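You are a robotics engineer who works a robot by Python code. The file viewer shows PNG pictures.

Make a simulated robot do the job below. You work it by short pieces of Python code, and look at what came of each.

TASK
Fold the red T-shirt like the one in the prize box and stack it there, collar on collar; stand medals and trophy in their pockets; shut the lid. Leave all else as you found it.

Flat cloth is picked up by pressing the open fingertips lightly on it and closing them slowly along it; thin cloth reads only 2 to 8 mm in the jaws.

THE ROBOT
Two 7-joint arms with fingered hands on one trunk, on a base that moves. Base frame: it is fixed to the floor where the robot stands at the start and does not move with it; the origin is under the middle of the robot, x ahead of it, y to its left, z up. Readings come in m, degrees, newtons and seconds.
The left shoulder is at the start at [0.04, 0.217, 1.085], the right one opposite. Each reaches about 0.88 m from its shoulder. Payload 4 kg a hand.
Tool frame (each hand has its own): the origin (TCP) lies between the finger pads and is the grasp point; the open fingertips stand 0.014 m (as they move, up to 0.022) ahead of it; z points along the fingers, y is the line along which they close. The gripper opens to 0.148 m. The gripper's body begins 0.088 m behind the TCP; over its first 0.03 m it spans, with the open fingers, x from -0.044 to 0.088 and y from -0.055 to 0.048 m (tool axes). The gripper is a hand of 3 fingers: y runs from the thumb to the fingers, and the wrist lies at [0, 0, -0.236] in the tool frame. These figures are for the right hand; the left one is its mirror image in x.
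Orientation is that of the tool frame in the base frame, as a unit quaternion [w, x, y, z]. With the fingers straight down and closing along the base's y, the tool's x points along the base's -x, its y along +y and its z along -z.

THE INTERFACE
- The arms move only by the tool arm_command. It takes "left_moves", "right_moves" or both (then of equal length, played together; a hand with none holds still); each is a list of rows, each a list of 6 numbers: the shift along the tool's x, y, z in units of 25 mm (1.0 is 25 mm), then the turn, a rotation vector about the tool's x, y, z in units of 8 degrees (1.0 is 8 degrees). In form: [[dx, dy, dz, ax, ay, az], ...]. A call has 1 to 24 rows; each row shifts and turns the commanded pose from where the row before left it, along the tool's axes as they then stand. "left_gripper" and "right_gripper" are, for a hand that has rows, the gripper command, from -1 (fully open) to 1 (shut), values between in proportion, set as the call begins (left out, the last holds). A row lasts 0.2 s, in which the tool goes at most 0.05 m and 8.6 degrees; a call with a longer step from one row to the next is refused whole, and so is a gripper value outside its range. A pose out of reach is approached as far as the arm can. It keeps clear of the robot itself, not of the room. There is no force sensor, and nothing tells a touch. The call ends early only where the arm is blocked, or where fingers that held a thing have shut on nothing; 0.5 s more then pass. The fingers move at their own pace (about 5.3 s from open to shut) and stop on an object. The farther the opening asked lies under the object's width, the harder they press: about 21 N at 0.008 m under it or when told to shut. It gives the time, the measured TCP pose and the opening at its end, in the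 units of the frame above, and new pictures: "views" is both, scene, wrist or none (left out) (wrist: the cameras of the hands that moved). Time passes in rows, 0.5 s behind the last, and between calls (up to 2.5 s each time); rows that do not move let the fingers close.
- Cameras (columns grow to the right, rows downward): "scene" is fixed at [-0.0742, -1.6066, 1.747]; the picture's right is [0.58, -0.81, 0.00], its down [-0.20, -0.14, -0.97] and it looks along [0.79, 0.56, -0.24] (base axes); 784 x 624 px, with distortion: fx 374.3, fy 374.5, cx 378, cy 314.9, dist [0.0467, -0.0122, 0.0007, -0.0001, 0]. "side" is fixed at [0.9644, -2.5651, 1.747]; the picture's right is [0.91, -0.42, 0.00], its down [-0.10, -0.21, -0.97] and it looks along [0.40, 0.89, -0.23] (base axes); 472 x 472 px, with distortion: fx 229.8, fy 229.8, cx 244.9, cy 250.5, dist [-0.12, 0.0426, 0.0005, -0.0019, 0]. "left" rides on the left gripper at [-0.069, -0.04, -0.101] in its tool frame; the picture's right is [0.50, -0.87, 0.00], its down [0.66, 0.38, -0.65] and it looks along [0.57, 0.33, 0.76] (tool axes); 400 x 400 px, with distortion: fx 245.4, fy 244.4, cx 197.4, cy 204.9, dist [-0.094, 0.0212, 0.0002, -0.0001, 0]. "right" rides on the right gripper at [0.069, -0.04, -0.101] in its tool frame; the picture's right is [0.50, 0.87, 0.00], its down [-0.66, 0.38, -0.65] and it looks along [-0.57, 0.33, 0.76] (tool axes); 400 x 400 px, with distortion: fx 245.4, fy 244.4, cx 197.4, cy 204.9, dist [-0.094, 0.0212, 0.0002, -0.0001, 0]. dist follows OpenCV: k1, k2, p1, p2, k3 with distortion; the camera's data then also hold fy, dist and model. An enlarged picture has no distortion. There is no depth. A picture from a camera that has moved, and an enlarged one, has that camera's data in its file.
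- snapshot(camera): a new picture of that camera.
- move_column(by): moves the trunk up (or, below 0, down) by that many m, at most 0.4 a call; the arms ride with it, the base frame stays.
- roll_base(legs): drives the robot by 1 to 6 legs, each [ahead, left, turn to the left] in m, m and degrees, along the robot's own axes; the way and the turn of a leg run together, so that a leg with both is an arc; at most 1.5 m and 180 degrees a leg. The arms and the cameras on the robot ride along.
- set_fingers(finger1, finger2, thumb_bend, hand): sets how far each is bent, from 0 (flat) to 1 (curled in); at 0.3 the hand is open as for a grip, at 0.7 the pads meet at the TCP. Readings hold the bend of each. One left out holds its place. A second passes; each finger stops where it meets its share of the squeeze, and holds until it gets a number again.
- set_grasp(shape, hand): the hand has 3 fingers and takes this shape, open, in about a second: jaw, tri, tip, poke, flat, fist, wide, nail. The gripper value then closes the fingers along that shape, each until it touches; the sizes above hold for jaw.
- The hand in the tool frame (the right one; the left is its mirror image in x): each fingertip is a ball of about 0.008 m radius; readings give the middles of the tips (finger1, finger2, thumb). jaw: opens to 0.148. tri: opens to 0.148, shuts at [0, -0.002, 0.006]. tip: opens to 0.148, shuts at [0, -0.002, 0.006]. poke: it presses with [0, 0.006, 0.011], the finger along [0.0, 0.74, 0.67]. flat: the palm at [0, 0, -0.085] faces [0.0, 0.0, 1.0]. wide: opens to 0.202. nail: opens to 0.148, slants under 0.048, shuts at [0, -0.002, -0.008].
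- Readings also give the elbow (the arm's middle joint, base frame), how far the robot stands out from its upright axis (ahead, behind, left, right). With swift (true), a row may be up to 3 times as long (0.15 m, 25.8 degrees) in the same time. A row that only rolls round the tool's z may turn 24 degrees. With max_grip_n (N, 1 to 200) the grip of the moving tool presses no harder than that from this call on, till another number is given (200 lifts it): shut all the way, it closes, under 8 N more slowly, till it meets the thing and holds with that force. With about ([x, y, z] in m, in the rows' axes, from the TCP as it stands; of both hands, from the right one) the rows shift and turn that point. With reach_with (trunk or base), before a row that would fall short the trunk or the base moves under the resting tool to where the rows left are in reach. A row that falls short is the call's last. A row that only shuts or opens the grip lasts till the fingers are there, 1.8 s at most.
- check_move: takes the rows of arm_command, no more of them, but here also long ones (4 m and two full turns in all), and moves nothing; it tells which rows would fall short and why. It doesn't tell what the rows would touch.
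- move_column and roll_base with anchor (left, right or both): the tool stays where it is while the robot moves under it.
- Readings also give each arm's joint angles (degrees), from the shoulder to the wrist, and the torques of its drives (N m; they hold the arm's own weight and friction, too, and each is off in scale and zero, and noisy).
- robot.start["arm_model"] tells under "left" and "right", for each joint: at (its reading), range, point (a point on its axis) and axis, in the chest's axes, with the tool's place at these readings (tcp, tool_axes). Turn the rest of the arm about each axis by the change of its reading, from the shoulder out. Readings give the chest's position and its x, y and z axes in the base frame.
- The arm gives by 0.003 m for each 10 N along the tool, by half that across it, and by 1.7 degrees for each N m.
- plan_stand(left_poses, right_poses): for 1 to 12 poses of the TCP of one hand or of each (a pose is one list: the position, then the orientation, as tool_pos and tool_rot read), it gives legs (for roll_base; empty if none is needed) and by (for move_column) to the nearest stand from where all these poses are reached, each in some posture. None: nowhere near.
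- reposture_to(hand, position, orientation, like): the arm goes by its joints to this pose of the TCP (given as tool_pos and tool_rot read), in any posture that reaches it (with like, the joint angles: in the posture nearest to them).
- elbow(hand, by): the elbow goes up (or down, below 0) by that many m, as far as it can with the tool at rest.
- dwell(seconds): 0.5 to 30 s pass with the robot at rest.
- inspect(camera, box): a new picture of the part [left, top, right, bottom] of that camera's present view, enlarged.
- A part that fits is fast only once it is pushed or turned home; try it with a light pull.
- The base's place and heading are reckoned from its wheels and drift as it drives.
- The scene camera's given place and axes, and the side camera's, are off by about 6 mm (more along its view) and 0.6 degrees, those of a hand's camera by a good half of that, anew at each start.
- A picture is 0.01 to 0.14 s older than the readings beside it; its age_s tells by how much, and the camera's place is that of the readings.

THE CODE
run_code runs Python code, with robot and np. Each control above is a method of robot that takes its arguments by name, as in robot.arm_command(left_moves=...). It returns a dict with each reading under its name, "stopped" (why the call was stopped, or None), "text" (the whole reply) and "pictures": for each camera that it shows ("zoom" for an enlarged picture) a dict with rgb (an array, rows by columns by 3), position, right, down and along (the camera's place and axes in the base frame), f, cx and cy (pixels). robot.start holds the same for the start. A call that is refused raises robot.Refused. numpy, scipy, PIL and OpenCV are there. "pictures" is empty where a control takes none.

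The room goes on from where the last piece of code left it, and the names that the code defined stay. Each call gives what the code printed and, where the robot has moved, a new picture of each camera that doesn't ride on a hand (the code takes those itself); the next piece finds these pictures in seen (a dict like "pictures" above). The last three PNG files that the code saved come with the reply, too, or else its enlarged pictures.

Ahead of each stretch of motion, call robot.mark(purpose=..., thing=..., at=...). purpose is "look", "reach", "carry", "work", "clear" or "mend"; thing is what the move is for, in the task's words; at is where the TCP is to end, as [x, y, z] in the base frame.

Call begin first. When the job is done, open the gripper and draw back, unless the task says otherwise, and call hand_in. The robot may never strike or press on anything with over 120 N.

Request:
begin()

```text
The code runs in /workdir/runs/start0.
time: 0.0
left_tool_pos: [0.4503, 0.048, 1.2543]
left_tool_rot: [-0.001, 0.0, 1.0, 0.001]
left_opening: 0.148
left_shape: jaw
left_bend: [0.3, 0.3, 0.3]
left_fingertips: [[-0.07, 0.0414, 0.0058], [0.0706, 0.0416, 0.0055], [-0.0005, -0.0816, 0.0059]]
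left_joint angles: [143.4, 6.2, -110.0, 55.6, -95.4, 143.1, -97.1]
left_joint torques: [16.96, 1.32, 3.01, -1.72, -0.02, 0.29, -0.08]
left_elbow: [0.266, 0.228, 1.373]
right_tool_pos: [0.4036, -0.3489, 1.2858]
right_tool_rot: [0.001, 0.0, 1.0, 0.001]
right_opening: 0.148
right_shape: jaw
right_bend: [0.3, 0.3, 0.3]
right_fingertips: [[0.0711, 0.0412, 0.0065], [-0.0707, 0.0412, 0.006], [-0.0001, -0.0821, 0.0051]]
right_joint angles: [-19.8, 146.5, 44.9, 63.1, -115.9, 162.0, 35.6]
right_joint torques: [10.08, 7.21, 4.19, -2.68, 0.17, 0.0, -0.09]
right_elbow: [0.167, -0.401, 1.375]
trunk travel left (down, up): [-0.255, 0.251]
robot x, y, heading: [0.0021, -0.0001, -0.1]
stands out: [0.54, 0.28, 0.31, 0.48]
chest position: [0.004, -0.0013, 1.0841]
chest axes: [[1.0, 0.0, -0.0037], [0.0, 1.0, 0.0012], [0.0037, -0.0012, 1.0]]
at 0 s; pictures: scene, side
```

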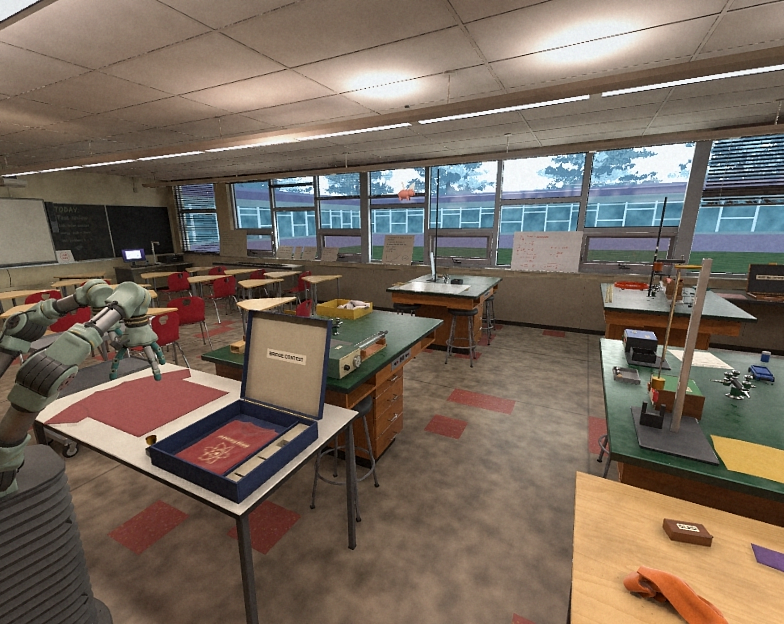

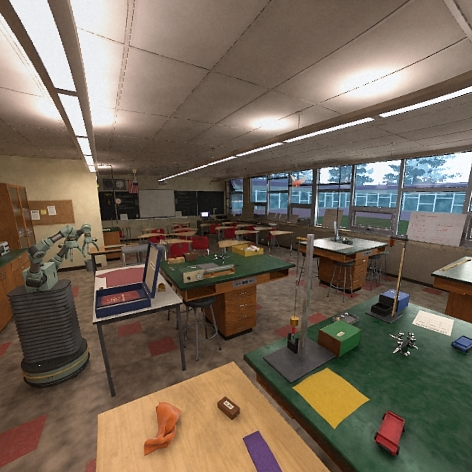

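```python
from PIL import Image
import json
def save(p,name):
    Image.fromarray(np.asarray(p['rgb']).astype(np.uint8)).save(name)
print(robot.start.keys())
print(robot.start['arm_model'])
r=robot.inspect(camera='scene',box=[20,290,380,530])
print(r['text'])
z=r['pictures']['zoom']; print({k:v for k,v in z.items() if k!='rgb'}, z['rgb'].shape)
save(z,'a.png')
L=robot.snapshot(camera='left')['pictures']['left']; R=robot.snapshot(camera='right')['pictures']['right']
print({k:v for k,v in L.items() if k!='rgb'})
print({k:v for k,v in R.items() if k!='rgb'})
Image.fromarray(L['rgb']).resize((800,800),Image.LANCZOS).save('l.png');Image.fromarray(R['rgb']).resize((800,800),Image.LANCZOS).save('r.png')
```

```text
dict_keys(['stopped', 'text', 'time', 'left_tool_pos', 'left_tool_rot', 'left_opening', 'left_shape', 'left_bend', 'left_fingertips', 'left_joint angles', 'left_joint torques', 'left_elbow', 'right_tool_pos', 'right_tool_rot', 'right_opening', 'right_shape', 'right_bend', 'right_fingertips', 'right_joint angles', 'right_joint torques', 'right_elbow', 'trunk travel left (down, up)', 'robot x, y, heading', 'stands out', 'chest position', 'chest axes', 'pictures', 'arm_model'])
{'left': {'at': [143.44, 6.22, -109.97, 55.56, -95.44, 143.13, -97.1], 'range': [[-66.0, 170.0], [-23.0, 147.0], [-147.0, 147.0], [2.0, 144.0], [-164.0, 164.0], [-164.0, 164.0], [-172.0, 172.0]], 'point': [[0.036, 0.1477, 0.0008], [0.036, 0.2179, 0.0007], [0.1005, 0.2299, 0.0884], [0.2612, 0.2297, 0.2895], [0.3243, 0.1853, 0.3429], [0.4395, 0.0514, 0.4098], [0.4398, 0.0513, 0.3548]], 'axis': [[0.0, -1.0, 0.0012], [-0.8055, 0.0007, 0.5926], [-0.5891, -0.1093, -0.8006], [0.7351, 0.3388, -0.5872], [-0.6098, 0.7089, -0.3544], [-0.1101, 0.86, 0.4983], [-0.0061, 0.0014, 1.0]], 'slides': [False, False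, False, False, False, False, False], 'tcp': [0.4409, 0.0511, 0.1742], 'tool_axes': [[-1.0, -0.0002, -0.0061], [-0.0001, 1.0, -0.0014], [0.0061, -0.0014, -1.0]]}, 'right': {'at': [-19.84, 146.45, 44.87, 63.08, -115.93, 161.97, 35.65], 'range': [[-66.0, 170.0], [-23.0, 147.0], [-147.0, 147.0], [2.0, 144.0], [-164.0, 164.0], [-164.0, 164.0], [-172.0, 172.0]], 'point': [[0.036, -0.1451, 0.0011], [0.036, -0.2152, 0.0012], [0.0666, -0.2757, 0.0873], [0.1622, -0.399, 0.292], [0.2334, -0.3974, 0.3532], [0.3918, -0.3455, 0.442], [0.3923, -0.3456, 0.387]], 'axis': [[0.0, -1.0, 0.0012], [-0.9419, 0.0004, 0.3358], [0.2799, -0.5517, 0.7857], [-0.533, 0.5914, 0.6051], [0.8387, 0.2746, 0.4703], [0.7085, 0.5039, -0.4941], [0.0092, -0.0008, -1.0]], 'slides': [False, False, False, False, False, False, False], 'tcp': [0.3939, -0.3457, 0.2063], 'tool_axes': [[-1.0, 0.0004, -0.0092], [0.0005, 1.0, -0.0008], [0.0092, -0.0008, -1.0]]}}
2.25 times; it has an f, cx and cy of its own
{'position': array([-0.0742, -1.6066,  1.747 ]), 'right': array([ 0.5813, -0.8137,  0.    ]), 'down': array([-0.1962, -0.1402, -0.9705]), 'along': array([ 0.7896,  0.5642, -0.2412]), 'f': 840.6, 'cx': 779.4, 'cy': 104.9, 'age_s': 0.092} (630, 784, 3)
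{'position': array([0.52  , 0.0096, 1.3562]), 'right': array([-4.982e-01, -8.671e-01,  2.000e-04]), 'down': array([-0.6548,  0.3765,  0.6554]), 'along': array([-0.5683,  0.3264, -0.7552]), 'f': 245.4, 'cx': 197.4, 'cy': 204.9, 'fy': 244.4, 'dist': array([-0.094 ,  0.0212,  0.0002, -0.0001,  0.    ]), 'model': 'radial', 'age_s': 0.037}
{'position': array([ 0.3372, -0.3889,  1.3865]), 'right': array([-5.011e-01,  8.654e-01,  8.000e-04]), 'down': array([0.654 , 0.3781, 0.6552]), 'along': array([ 0.5668,  0.3288, -0.7554]), 'f': 245.4, 'cx': 197.4, 'cy': 204.9, 'fy': 244.4, 'dist': array([-0.094 ,  0.0212,  0.0002, -0.0001,  0.    ]), 'model': 'radial', 'age_s': 0.032}
at 0 s; pictures: a.png, l.png, r.png
```

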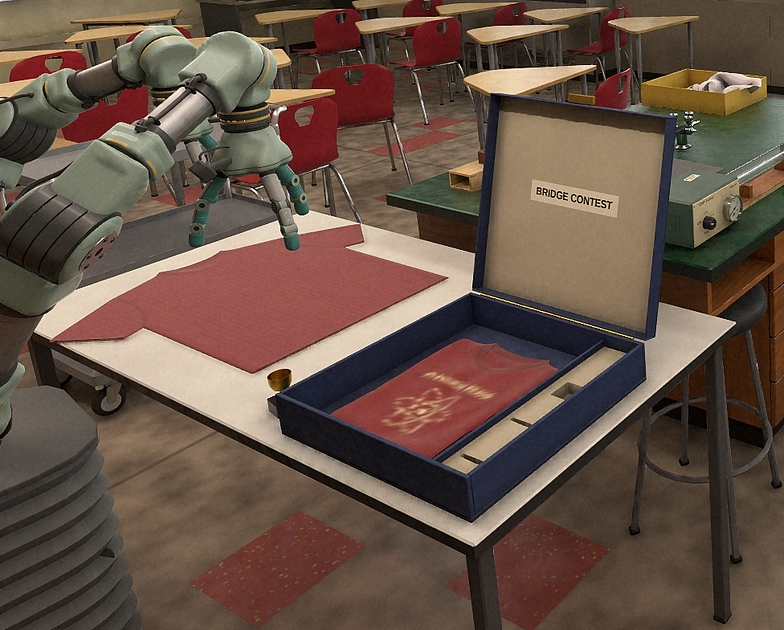

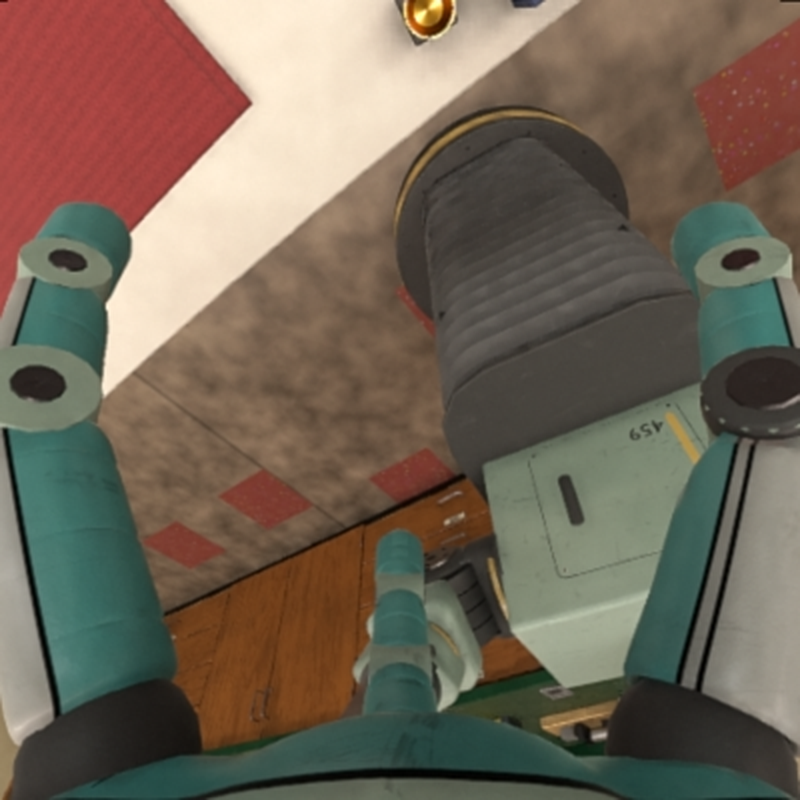

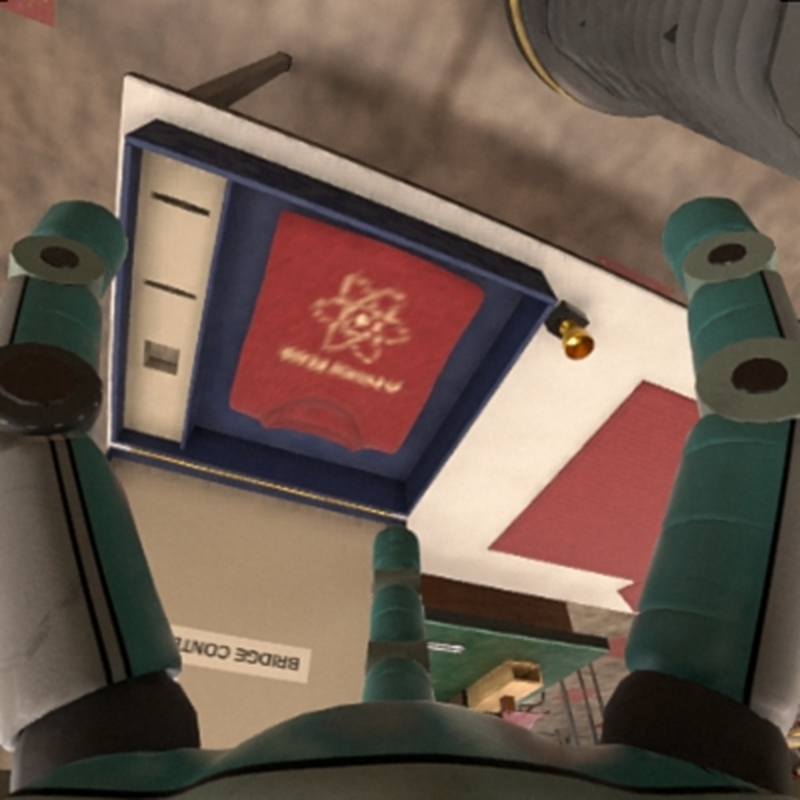

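```python
def zoom(cam,box,name):
    z=robot.inspect(camera=cam,box=box)['pictures']['zoom']; save(z,name); return z
z1=zoom('scene',[130,380,340,520],'a.png')
z2=zoom('side',[70,230,200,340],'b.png')
z3=zoom('scene',[25,340,235,470],'c.png')
```

```text
at 0 s; pictures: a.png, b.png, c.png
```

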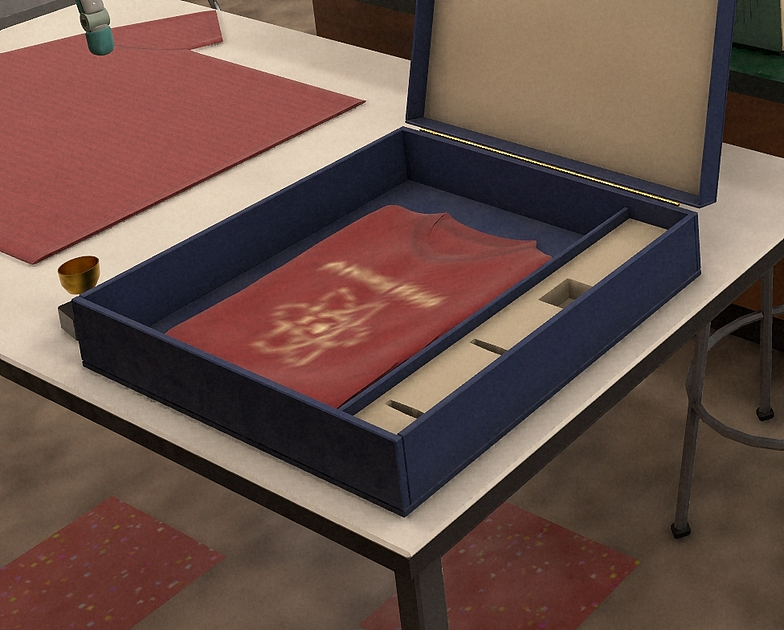

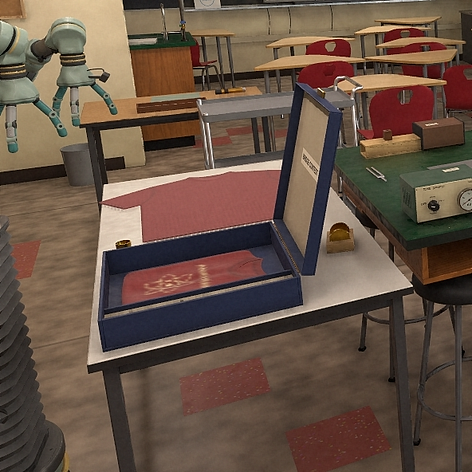

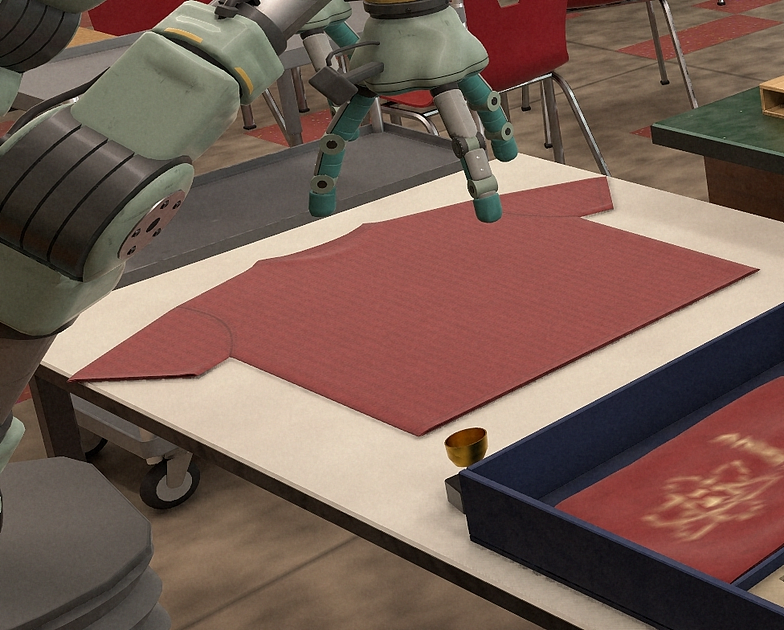

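```python
z4=zoom('side',[145,275,185,315],'a.png')
z5=zoom('right',[40,40,300,300],'b.png')
z6=zoom('side',[85,255,165,335],'c.png')
```

```text
at 0 s; pictures: a.png, b.png, c.png
```

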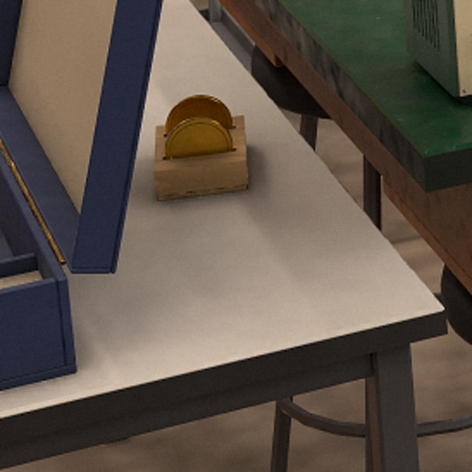

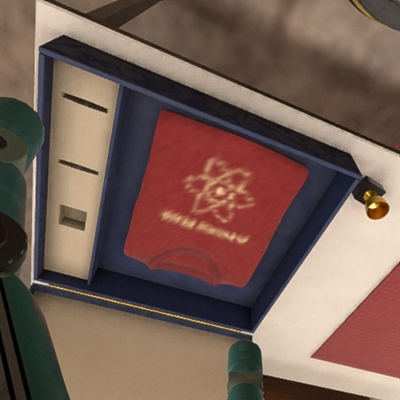

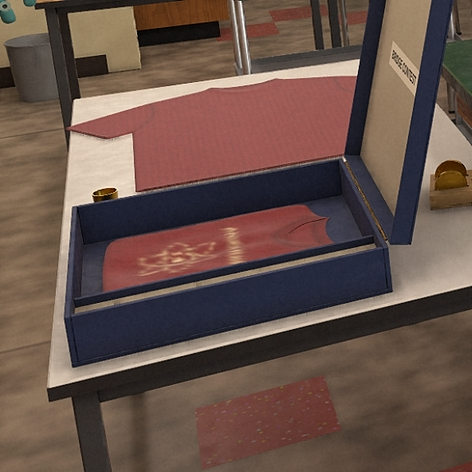

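```python
import cv2
from scipy.spatial.transform import Rotation as Rot
np.set_printoptions(precision=4,suppress=True,linewidth=150)
def Kof(p):
    return np.array([[p['f'],0,p['cx']],[0,p.get('fy',p['f']),p['cy']],[0,0,1.]])
def Rof(p): return np.array([p['right'],p['down'],p['along']],float).T
def ray(p,uv):
    d=np.array(p.get('dist',np.zeros(5)),float)
    n=cv2.undistortPointsIter(np.array([[uv]],float),Kof(p),d,None,None,(3,100,1e-9))[0,0]
    v=Rof(p)@np.array([n[0],n[1],1.]); return np.array(p['position'],float),v/np.linalg.norm(v)
def onz(p,uv,z):
    o,v=ray(p,uv); return o+v*(z-o[2])/v[2]
def proj(p,X):
    X=np.atleast_2d(np.array(X,float)); c=(X-np.array(p['position']))@Rof(p)
    d=np.array(p.get('dist',np.zeros(5)),float)
    return cv2.projectPoints(c,np.zeros(3),np.zeros(3),Kof(p),d)[0][:,0,:]
def tri(*obs):
    A=np.zeros((3,3));b=np.zeros(3);rs=[]
    for p,uv in obs:
        o,v=ray(p,uv);M=np.eye(3)-np.outer(v,v);A+=M;b+=M@o;rs.append((o,M))
    X=np.linalg.solve(A,b); return X,[round(float(np.linalg.norm(M@(X-o))),4) for o,M in rs]
S0=robot.start['pictures']['scene'];D0=robot.start['pictures']['side']
print({k:v for k,v in S0.items() if k!='rgb'})
print('table near right corner',tri((z1,(411,557)),(z6,(47,388)),(R,(62.5,36))))
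print('box near-right top',tri((z1,(402,437)),(z6,(71,318)),(R,(62.5,67.5))))
print('box near-left top',tri((z1,(73,298)),(z6,(73,207)),(R,(278.5,151))))
print('box far-left top',tri((z1,(404,127)),(z6,(343,156)),(R,(203,259))))
print('box far-right top',tri((z1,(698,212)),(z6,(388,247)),(R,(55,224))))
print('hem near',tri((z3,(419,436)),(z6,(135,191)),(R,(321.5,190)),(L,(126,51))))
print('hem far',tri((z3,(760,268)),(R,(244,274))))
print('trophy top',tri((z3,(465,437)),(z6,(105,192)),(R,(289,173)),(L,(214,6))))
```

```text
{'position': array([-0.0742, -1.6066,  1.747 ]), 'right': array([ 0.5813, -0.8137,  0.    ]), 'down': array([-0.1962, -0.1402, -0.9705]), 'along': array([ 0.7896,  0.5642, -0.2412]), 'f': 374.3, 'cx': 378.0, 'cy': 314.9, 'fy': 374.5, 'dist': array([ 0.0467, -0.0122,  0.0007, -0.0001,  0.    ]), 'model': 'radial', 'age_s': 0.092}
table near right corner (array([ 0.5164, -0.6166,  0.7898]), [0.0143, 0.0172, 0.0061])
box near-right top (array([ 0.5471, -0.573 ,  0.8725]), [0.0149, 0.0162, 0.0047])
box near-left top (array([ 0.4772, -0.0958,  0.8744]), [0.0142, 0.0201, 0.0091])
box far-left top (array([ 0.9155, -0.0403,  0.8788]), [0.0142, 0.017, 0.0096])
box far-right top (array([ 0.9842, -0.5118,  0.8793]), [0.0129, 0.0235, 0.014])
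hem near (array([0.5316, 0.1652, 0.7941]), [0.0179, 0.0195, 0.0056, 0.0078])
hem far (array([1.0592, 0.2665, 0.7769]), [0.0107, 0.0107])
trophy top (array([ 0.5124, -0.0182,  0.8655]), [0.0175, 0.0181, 0.0052, 0.008])
at 0 s; pictures: none, as the robot has not moved
```

```python
z7=zoom('scene',[35,355,165,455],'a.png')
z8=zoom('scene',[165,400,295,500],'b.png')
z9=zoom('right',[105,90,255,240],'c.png')
Image.open('c.png').resize((800,800),Image.LANCZOS).save('c.png')
```

```text
at 0 s; pictures: a.png, b.png, c.png
```

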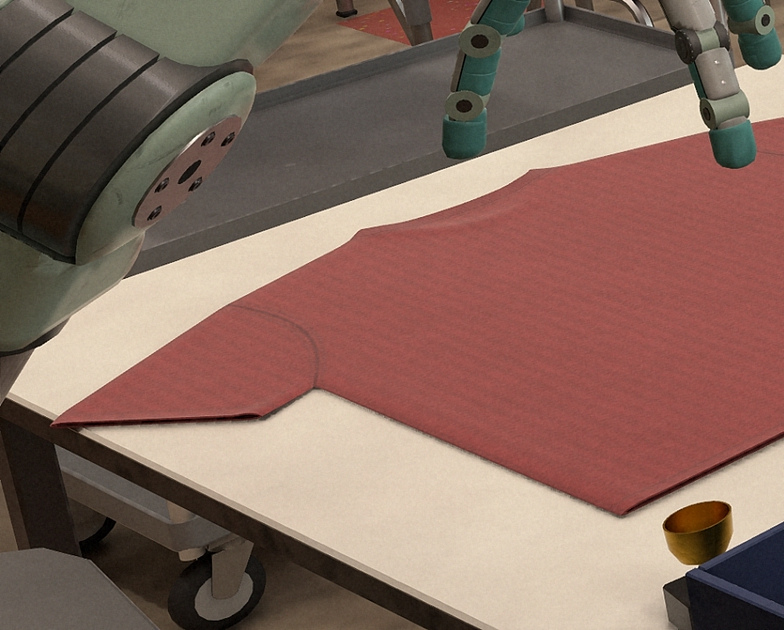

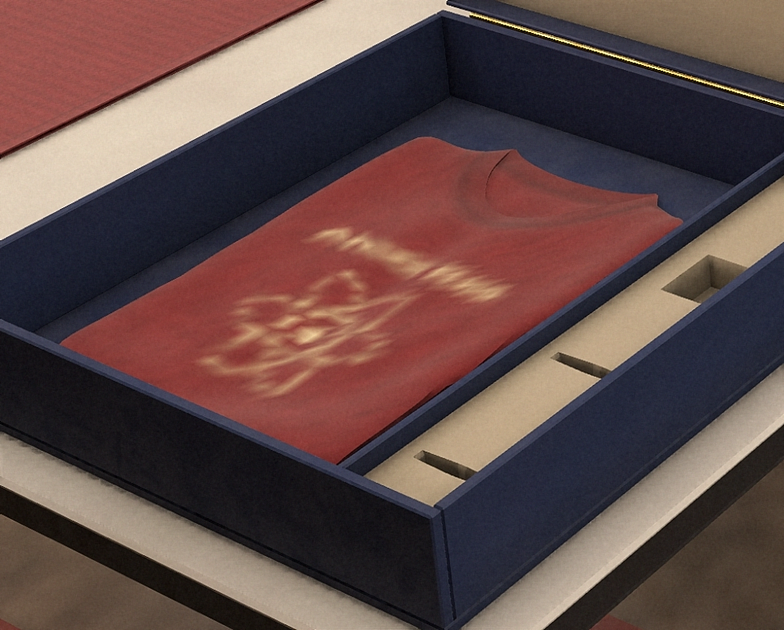

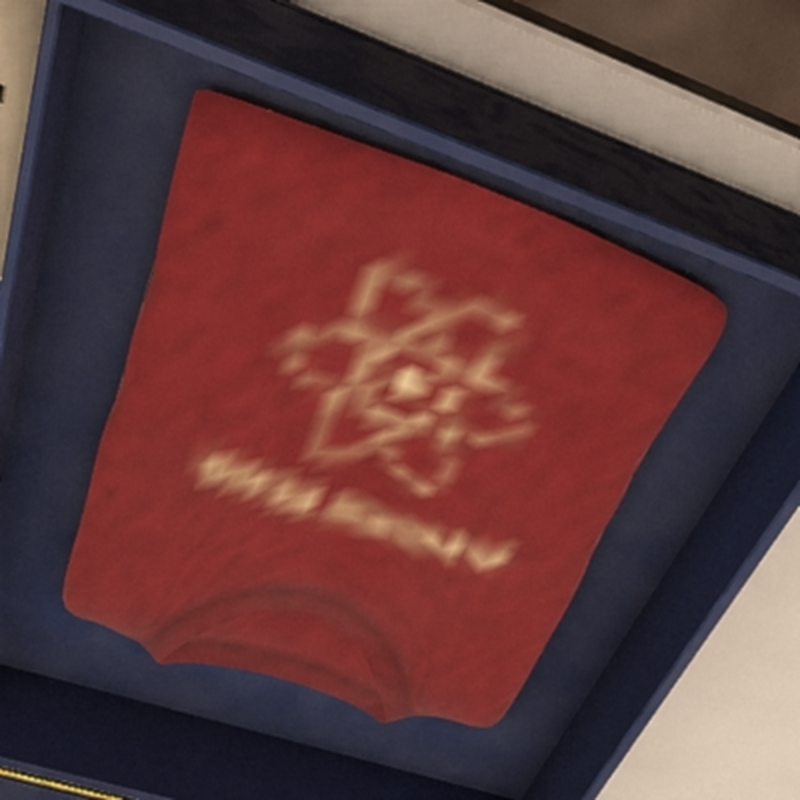

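```python
def Rq(q): return Rot.from_quat([q[1],q[2],q[3],q[0]]).as_matrix()
def tips(r,h):
    return np.array(r[h+'_tool_pos'])+np.array(r[h+'_fingertips'])@Rq(r[h+'_tool_rot']).T
def draw(p,pts,name,scale=1,lines=None):
    im=np.ascontiguousarray(p['rgb']).copy()
    if scale!=1: im=cv2.resize(im,None,fx=scale,fy=scale,interpolation=cv2.INTER_CUBIC)
    if pts is not None and len(pts):
        for i,uv in enumerate(proj(p,pts)):
            u,v=((uv+.5)*scale-.5).round().astype(int).clip(-9999,9999)
            cv2.drawMarker(im,(int(u),int(v)),(0,255,0),cv2.MARKER_CROSS,9,1);cv2.putText(im,str(i),(int(u)+4,int(v)-4),0,.4,(255,255,0),1)
    for ln in lines or []:
        ln=np.array(ln,float); P=np.concatenate([np.linspace(a,b,12) for a,b in zip(ln[:-1],ln[1:])])
        uv=(proj(p,P)+.5)*scale-.5
        cv2.polylines(im,[(uv*16).clip(-1e5,1e5).astype(np.int32)],False,(0,255,255),1,cv2.LINE_AA,4)
    Image.fromarray(im).save(name)
T0=np.vstack([tips(robot.start,'left'),tips(robot.start,'right')])
print(T0)
za=robot.inspect(camera='scene',box=[80,310,190,398])['pictures']['zoom']
zb=robot.inspect(camera='side',box=[50,220,115,285])['pictures']['zoom']
draw(za,T0,'a.png');draw(zb,T0,'b.png',2)
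zc=robot.inspect(camera='side',box=[85,235,195,345])['pictures']['zoom'];draw(zc,None,'c.png',2)
```

```text
[[ 0.5203  0.0894  1.2484]
 [ 0.3797  0.0896  1.249 ]
 [ 0.4508 -0.0336  1.2482]
 [ 0.3325 -0.3077  1.2792]
 [ 0.4743 -0.3077  1.28  ]
 [ 0.4037 -0.431   1.2805]]
at 0 s; pictures: a.png, b.png, c.png
```

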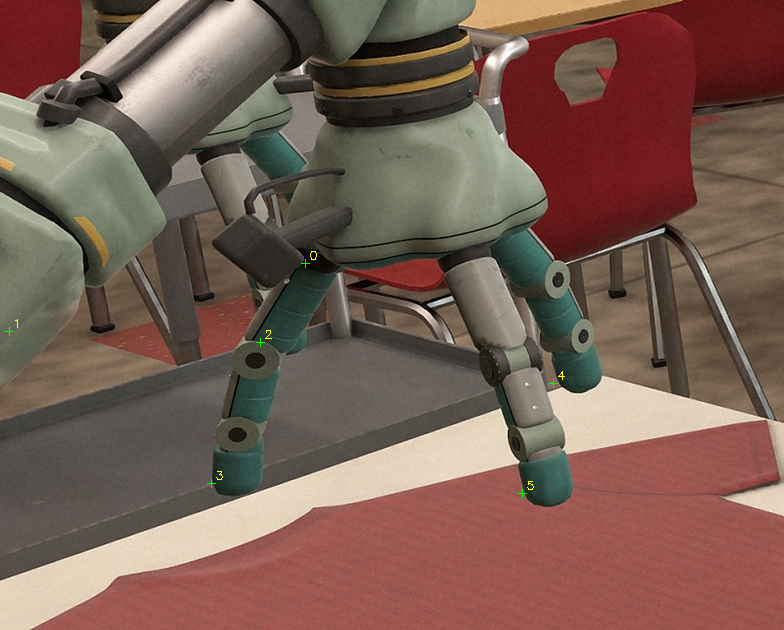

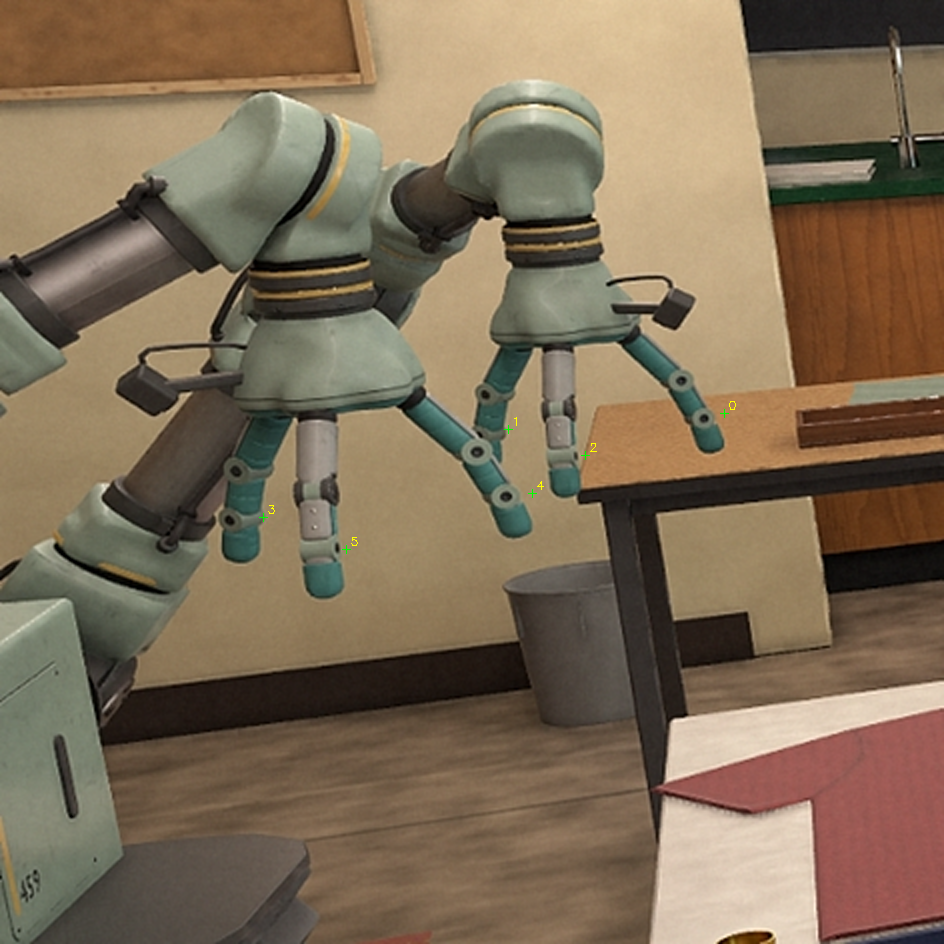

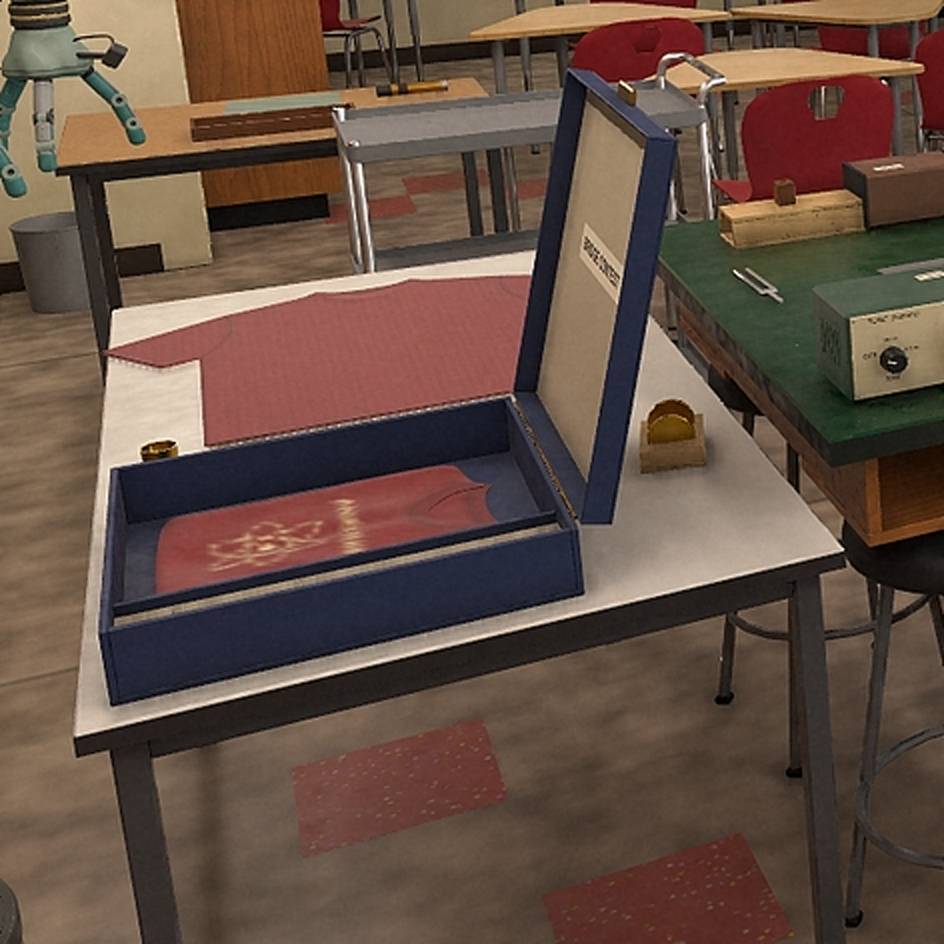

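```python
zd=robot.inspect(camera='scene',box=[220,300,370,450])['pictures']['zoom'];draw(zd,None,'a.png',1.5)
ze=robot.inspect(camera='right',box=[40,20,240,280])['pictures']['zoom'];draw(ze,None,'b.png',2.5)
zf=robot.inspect(camera='right',box=[185,110,385,310])['pictures']['zoom'];draw(zf,None,'c.png',2.5)
print(zd['rgb'].shape,ze['rgb'].shape,zf['rgb'].shape)
```

```text
(630, 784, 3) (400, 400, 3) (400, 400, 3)
at 0 s; pictures: a.png, b.png, c.png
```

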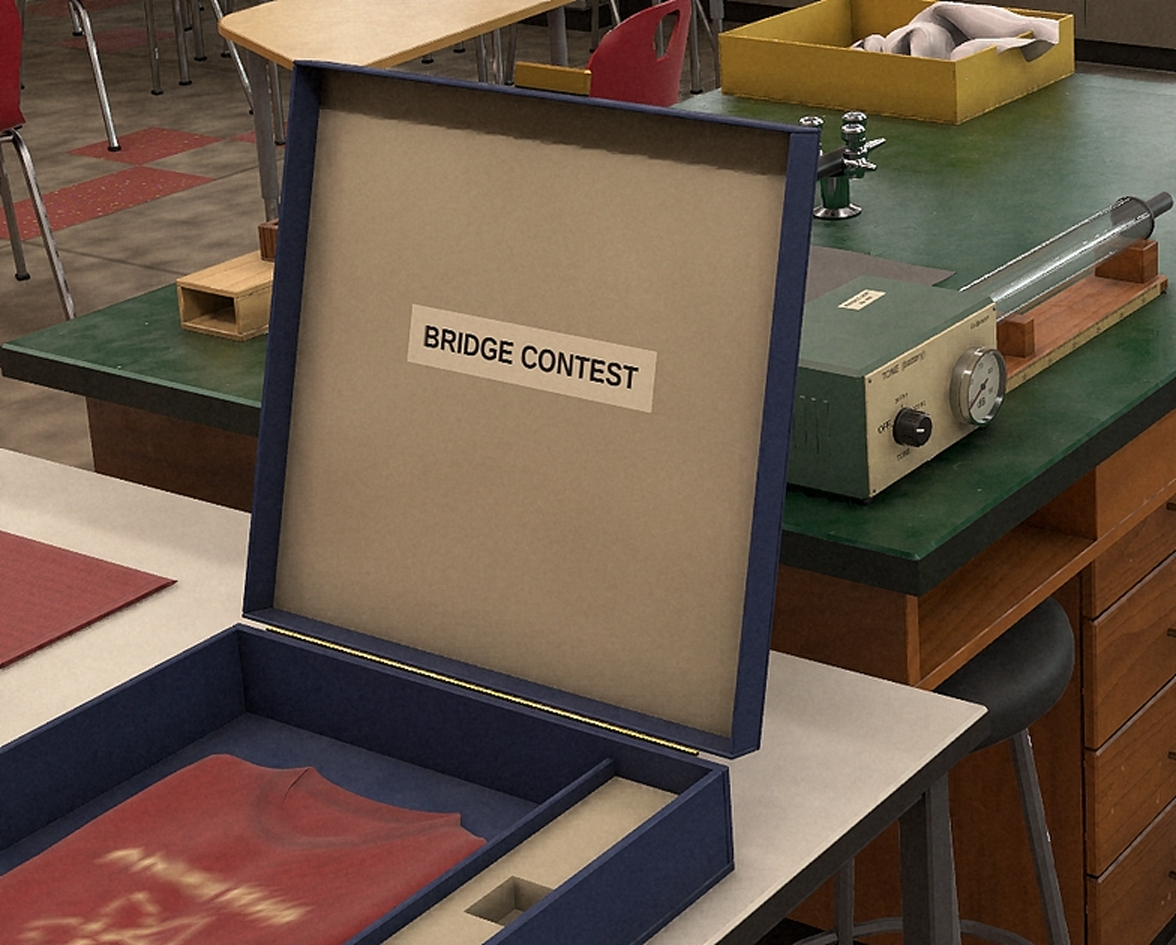

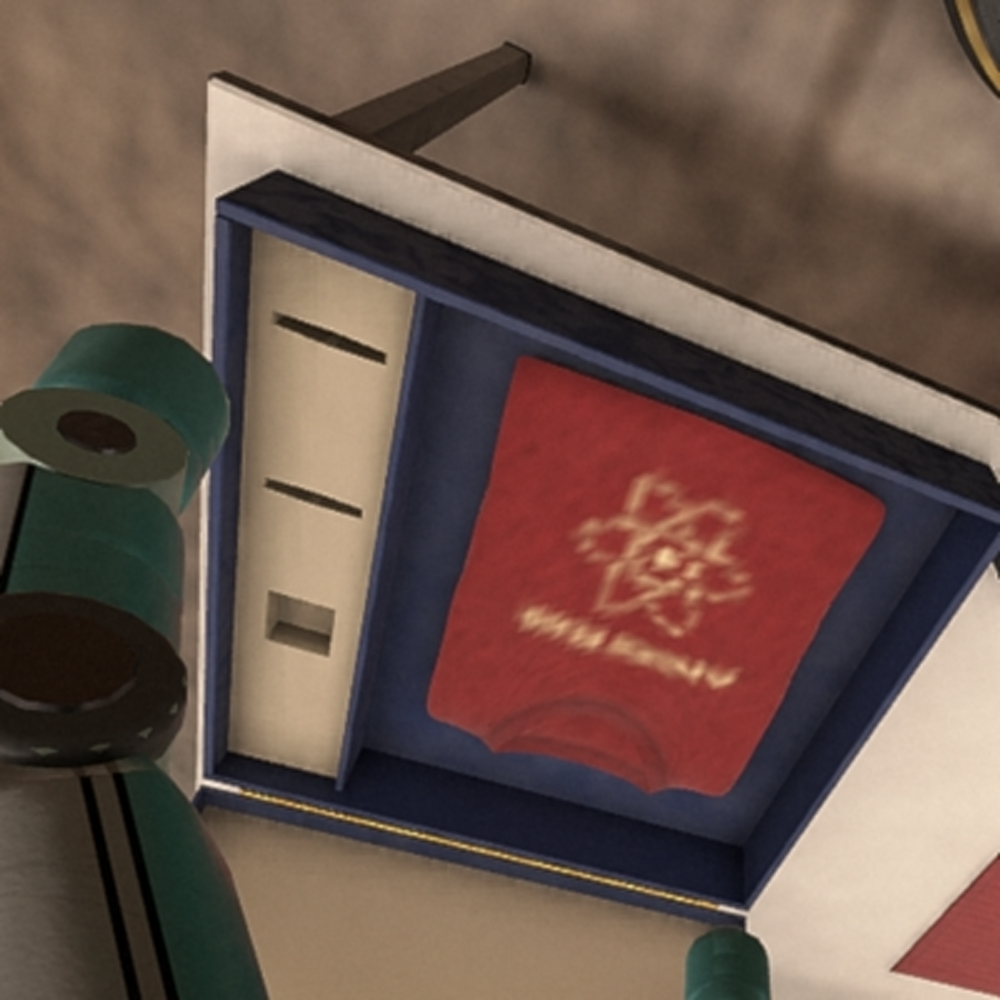

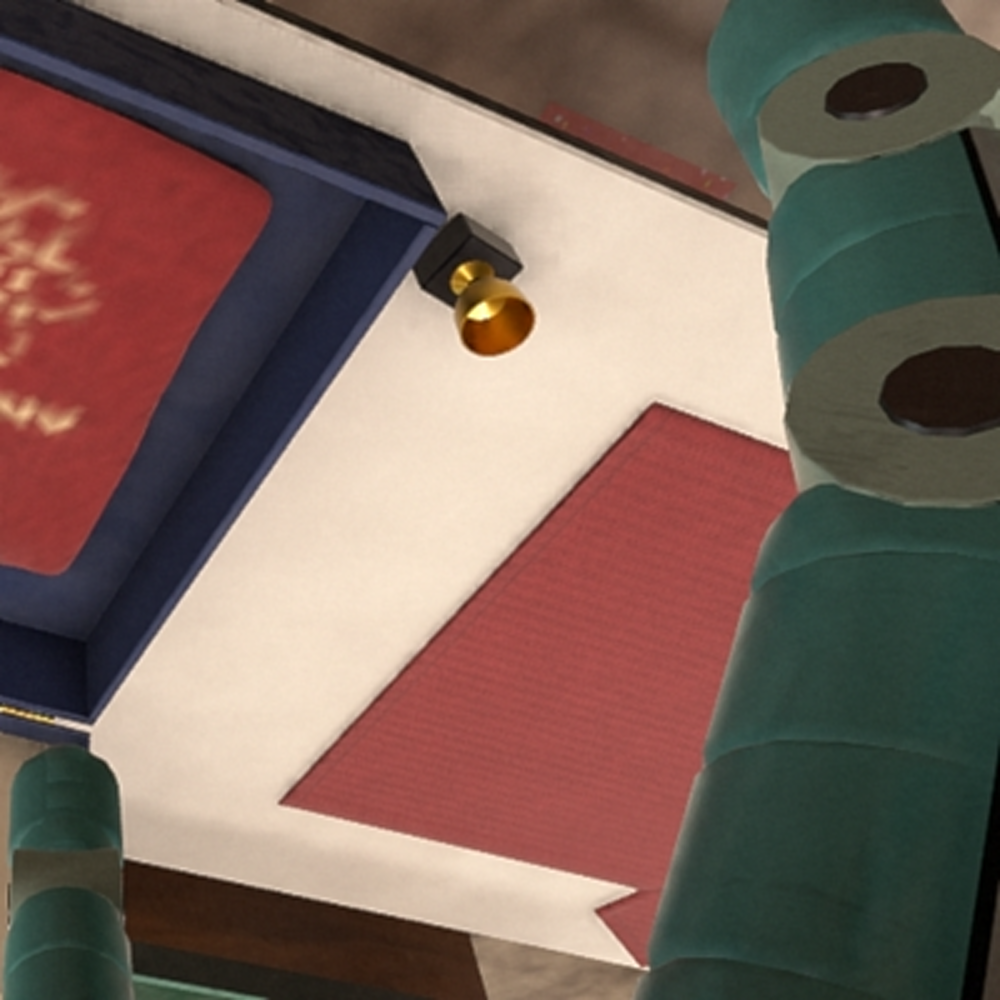

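```python
from scipy.optimize import least_squares
def us(uv,s): return (np.array(uv,float)+.5)/s-.5
OB={
'tNR':[('S',z1,(411,557)),('D',zc,us((75,737),2)),('R',ze,us((209,80),2.5))],
'tFR':[('S',zd,us((986,709),1.5)),('D',z4,(446,310))],
'bNR':[('S',z1,(402,437)),('D',zc,us((101,632),2)),('R',ze,us((216,203),2.5))],
'bNL':[('S',z7,(685,573)),('D',zc,us((111,468),2)),('R',zf,us((446,216),2.5))],
'bFL':[('S',zd,us((240,623),1.5)),('D',zc,us((512,395),2)),('R',zf,us((91,721),2.5))],
'bFR':[('S',zd,us((727,766),1.5)),('D',zc,us((578,528),2)),('R',ze,us((205,778),2.5))],
'bNRb':[('S',z1,(405,516)),('D',zc,us((111,706),2)),('R',ze,us((277,170),2.5))],
'bFRb':[('S',zd,us((734,873),1.5)),('D',zc,us((584,594),2))],
'bNLb':[('S',z1,(83,368)),('R',zf,us((408,143),2.5))],
'hemN':[('S',z7,(622,514)),('D',zc,us((205,446),2)),('R',zf,us((656,403),2.5)),('L',L,us((252,102),2))],
'hemF':[('S',zd,us((177,581),1.5)),('R',zf,us((279,802),2.5))],
'pitN':[('S',z7,(315,387)),('D',zb,us((812,800),2))],
'tipN':[('S',z7,(50,425)),('D',zb,us((655,790),2))],
'lowN':[('S',z7,(263,415)),('D',zb,us((755,812),2))],
'pitF':[('S',za,(722,495)),('R',zf,us((637,889),2.5))],
'lowF':[('S',za,(780,483)),('R',zf,us((595,909),2.5))],
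'colN':[('S',z7,(361,230)),('D',zc,us((318,293),2))],
'colF':[('S',z7,(532,169)),('D',zc,us((411,280),2))],
'lidL':[('S',zd,us((295,62),1.5)),('D',zc,us((569,69),2))],
'lidR':[('S',zd,us((791,133),1.5)),('D',zc,us((648,139),2))],
'mcL':[('S',z8,(514,149)),('D',zc,us((489,486),2)),('R',ze,us((665,790),2.5))],
'mcR':[('S',z8,(657,194)),('R',ze,us((494,752),2.5))],
'pFL':[('S',z8,(708,255)),('R',ze,us((328,655),2.5))],
'pNL':[('S',z8,(661,288)),('R',ze,us((335,609),2.5))],
'cup':[('S',z7,(697,517)),('D',zc,us((159,447),2)),('R',zf,us((498,327),2.5))],
}
KN=[('S',za,(238,478),T0[3]),('S',za,(579,376),T0[4]),('S',za,(547,487),T0[5])]+[('D',zb,us(u,2),T0[i]) for i,u in [(3,(240,548)),(4,(515,523)),(5,(323,584)),(2,(565,486)),(0,(711,440))]]
def corr(p,c):
    q=dict(p);M=Rof(p);M=M@Rot.from_rotvec(c[:3]).as_matrix()
    q['position']=np.array(p['position'])+Rof(p)@c[3:6];q['right'],q['down'],q['along']=M.T;return q
def BA(OB,KN,cons=None):
    names=list(OB);cams='SDRL'
    X0=np.array([tri(*[(p,uv) for _,p,uv in OB[n]])[0] for n in names])
    loc=lambda p,uv: Rof(p).T@ray(p,uv)[1]
    ob=[(i,cams.index(c),np.array(p['position'],float),Rof(p),loc(p,uv),(1.2/p['f'] if c in 'SD' else .8/p['f'])+.0003) for i,n in enumerate(names) for c,p,uv in OB[n]]
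    kn=[(X,cams.index(c),np.array(p['position'],float),Rof(p),loc(p,uv),.0012) for c,p,uv,X in KN]
    def f(x):
        C=x[:24].reshape(4,6);X=x[24:].reshape(-1,3);Rs=[Rot.from_rotvec(c[:3]).as_matrix() for c in C];r=[]
        for P,k,o,M,v,s in [(X[a[0]],)+a[1:] for a in ob]+kn:
            d=Rs[k].T@(M.T@(P-o)-C[k,3:]);d/=np.linalg.norm(d);r+=list((d-v)/s)
        for k in range(4):
            g=1 if k<2 else .55
            r+=list(C[k,:3]/(np.radians(.6)*g))+list(C[k,3:]/(np.array([.005,.005,.009])*g))
        if cons: r+=cons(dict(zip(names,X)))
        return np.array(r)
    s=least_squares(f,np.r_[np.zeros(24),X0.ravel()],loss='soft_l1',x_scale=.01)
    return dict(zip(cams,s.x[:24].reshape(4,6))),dict(zip(names,s.x[24:].reshape(-1,3))),s
def cons(P):
    r=[]
    for g,s in [(['tNR','tFR','bNRb','bFRb','bNLb'],.001),(['bNR','bNL','bFL','bFR'],.001),(['hemN','hemF','pitN','pitF','lowN','lowF','colN','colF'],.002),(['lidL','lidR'],.001),(['pFL','pNL'],.001)]:
        z=np.array([P[n][2] for n in g]);r+=list((z-z.mean())/s)
    for a in ['bNR','bFR','bNL']: r+=list((P[a]-P[a+'b'])[:2]/.001)
    r+=list((P['bNR']+P['bFL']-P['bNL']-P['bFR'])/.002)
    return r
CC,P,s=BA(OB,KN,cons)
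print(s.cost,len(s.fun))
for k in CC: print(k,np.degrees(CC[k][:3]),CC[k][3:])
for n in P: print(n,P[n],[np.round(np.linalg.norm(proj(corr(p,CC[c]),P[n])[0]-uv),1) for c,p,uv in OB[n]])
```

```text
18.27764879458081 258
S [-0.1884 -0.4372  0.4641] [0.0019 0.0037 0.0023]
D [ 0.4689  0.1324 -0.0363] [ 0.0003 -0.0049  0.007 ]
R [-0.1716 -0.118   0.3064] [ 0.0011 -0.0014 -0.0057]
L [ 0.1644 -0.117  -0.0279] [-0.0007 -0.0008 -0.0027]
tNR [ 0.5152 -0.6095  0.7989] [np.float64(1.2), np.float64(1.1), np.float64(0.6)]
tFR [ 1.266  -0.5069  0.799 ] [np.float64(0.8), np.float64(1.5)]
bNR [ 0.5413 -0.5665  0.883 ] [np.float64(4.1), np.float64(0.7), np.float64(0.2)]
bNL [ 0.475  -0.0891  0.8827] [np.float64(2.5), np.float64(0.4), np.float64(0.4)]
bFL [ 0.9138 -0.0314  0.8827] [np.float64(1.1), np.float64(1.7), np.float64(1.1)]
bFR [ 0.9792 -0.5072  0.883 ] [np.float64(0.9), np.float64(0.1), np.float64(0.3)]
bNRb [ 0.5408 -0.5665  0.7999] [np.float64(2.3), np.float64(1.3), np.float64(1.2)]
bFRb [ 0.9791 -0.5072  0.7994] [np.float64(0.3), np.float64(1.5)]
bNLb [ 0.475  -0.0889  0.7994] [np.float64(1.5), np.float64(0.6)]
hemN [0.5326 0.1696 0.802 ] [np.float64(1.0), np.float64(0.4), np.float64(0.1), np.float64(0.4)]
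hemF [1.0239 0.2351 0.8016] [np.float64(0.8), np.float64(0.3)]
pitN [0.4758 0.5782 0.8011] [np.float64(0.9), np.float64(1.1)]
tipN [0.3335 0.6869 0.7977] [np.float64(0.1), np.float64(0.1)]
lowN [0.4342 0.5576 0.8017] [np.float64(0.3), np.float64(0.4)]
pitF [0.973  0.6423 0.8015] [np.float64(1.2), np.float64(0.7)]
lowF [1.0182 0.6308 0.8013] [np.float64(1.5), np.float64(0.8)]
colN [0.6117 0.8885 0.8013] [np.float64(0.5), np.float64(0.9)]
colF [0.7607 0.9058 0.8019] [np.float64(0.9), np.float64(1.1)]
lidL [ 1.0258 -0.0139  1.3157] [np.float64(0.5), np.float64(0.2)]
lidR [ 1.0871 -0.4905  1.3156] [np.float64(0.3), np.float64(0.9)]
mcL [ 0.8877 -0.1437  0.8047] [np.float64(5.5), np.float64(2.5), np.float64(2.7)]
mcR [ 0.9059 -0.3015  0.812 ] [np.float64(0.2), np.float64(0.2)]
pFL [ 0.8299 -0.4531  0.8546] [np.float64(0.2), np.float64(0.1)]
pNL [ 0.785  -0.4585  0.8546] [np.float64(0.3), np.float64(0.0)]
cup [ 0.5136 -0.0148  0.8753] [np.float64(0.5), np.float64(0.5), np.float64(0.2)]
at 0 s; pictures: none, as the robot has not moved
```

```python
TH=np.radians(7.8);U=np.array([np.cos(TH),np.sin(TH),0]);V=np.array([-np.sin(TH),np.cos(TH),0]);Z=np.array([0,0,1.])
MT=np.array([U,V,Z]).T
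def W(u,v,z): return MT@np.array([u,v,z],float)
def T(X): return np.array(X,float)@MT
for n in P: print(n,T(P[n]))
def ortho(p,z,ur,vr,ppm=800,name=None,grid=.05,marks=None):
    # picture: right = -v, up = +u
    uu=np.arange(ur[1],ur[0],-1/ppm);vv=np.arange(vr[1],vr[0],-1/ppm)
    G=np.stack(np.broadcast_arrays(uu[:,None],vv[None,:],z),-1).reshape(-1,3)@MT.T
    c=(G-np.array(p['position']))@Rof(p);x=c[:,0]/c[:,2];y=c[:,1]/c[:,2]
    d=np.array(p.get('dist',np.zeros(5)),float);r2=x*x+y*y;k=1+d[0]*r2+d[1]*r2*r2
    xd=x*k+2*d[2]*x*y+d[3]*(r2+2*x*x);yd=y*k+d[2]*(r2+2*y*y)+2*d[3]*x*y
    mx=(p['f']*xd+p['cx']);my=(p.get('fy',p['f'])*yd+p['cy']);mx[c[:,2]<=0]=-9
    im=cv2.remap(np.ascontiguousarray(p['rgb']),mx.reshape(len(uu),-1).astype(np.float32),my.reshape(len(uu),-1).astype(np.float32),cv2.INTER_CUBIC)
    if grid:
        o=im.copy()
        for g in np.arange(np.ceil(ur[0]/grid),ur[1]/grid)*grid:
            y=int(round((ur[1]-g)*ppm));cv2.line(o,(0,y),(im.shape[1],y),(0,255,255),1);cv2.putText(im,'%.2f'%g,(0,y-2),0,.35,(0,255,0),1);cv2.putText(o,'%.2f'%g,(0,y-2),0,.35,(0,255,0),1)
        for g in np.arange(np.ceil(vr[0]/grid),vr[1]/grid)*grid:
            x=int(round((vr[1]-g)*ppm));cv2.line(o,(x,0),(x,im.shape[0]),(0,255,255),1);cv2.putText(im,'%.2f'%g,(x+1,10),0,.35,(0,255,0),1);cv2.putText(o,'%.2f'%g,(x+1,10),0,.35,(0,255,0),1)
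        im=cv2.addWeighted(im,.75,o,.25,0)
    for m in marks or []:
        cv2.drawMarker(im,(int(round((vr[1]-m[1])*ppm)),int(round((ur[1]-m[0])*ppm))),(0,255,0),cv2.MARKER_CROSS,9,1)
    if name: Image.fromarray(im).save(name)
    return im
def cz(cam,box):
    z=robot.inspect(camera=cam,box=box)['pictures']['zoom'];return corr(z,CC[{'scene':'S','side':'D','right':'R','left':'L'}[cam]])
zs=cz('scene',[25,345,245,465])
ortho(zs,.802,(.35,1.25),(0,.95),1000,'a.png')
ortho(corr(R,CC['R']),.815,(.4,1.0),(-.7,0),1400,'b.png')
ortho(corr(R,CC['R']),.8546,(.4,1.0),(-.7,-.4),1600,'c.png')
```

```text
tNR [ 0.4277 -0.6738  0.7989]
tFR [ 1.1855 -0.6741  0.799 ]
bNR [ 0.4594 -0.6348  0.883 ]
bNL [ 0.4585 -0.1528  0.8827]
bFL [ 0.9011 -0.1551  0.8827]
bFR [ 0.9013 -0.6354  0.883 ]
bNRb [ 0.4589 -0.6347  0.7999]
bFRb [ 0.9012 -0.6354  0.7994]
bNLb [ 0.4586 -0.1525  0.7994]
hemN [0.5507 0.0957 0.802 ]
hemF [1.0464 0.0939 0.8016]
pitN [0.5499 0.5083 0.8011]
tipN [0.4237 0.6353 0.7977]
lowN [0.5058 0.4935 0.8017]
pitF [1.0512 0.5043 0.8015]
lowF [1.0943 0.4868 0.8013]
colN [0.7266 0.7972 0.8013]
colF [0.8766 0.7942 0.8019]
lidL [ 1.0145 -0.153   1.3157]
lidR [ 1.0105 -0.6335  1.3156]
mcL [ 0.86   -0.2628  0.8047]
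mcR [ 0.8566 -0.4216  0.812 ]
pFL [ 0.7607 -0.5615  0.8546]
pNL [ 0.7155 -0.5608  0.8546]
cup [ 0.5069 -0.0844  0.8753]
at 0 s; pictures: a.png, b.png, c.png
```

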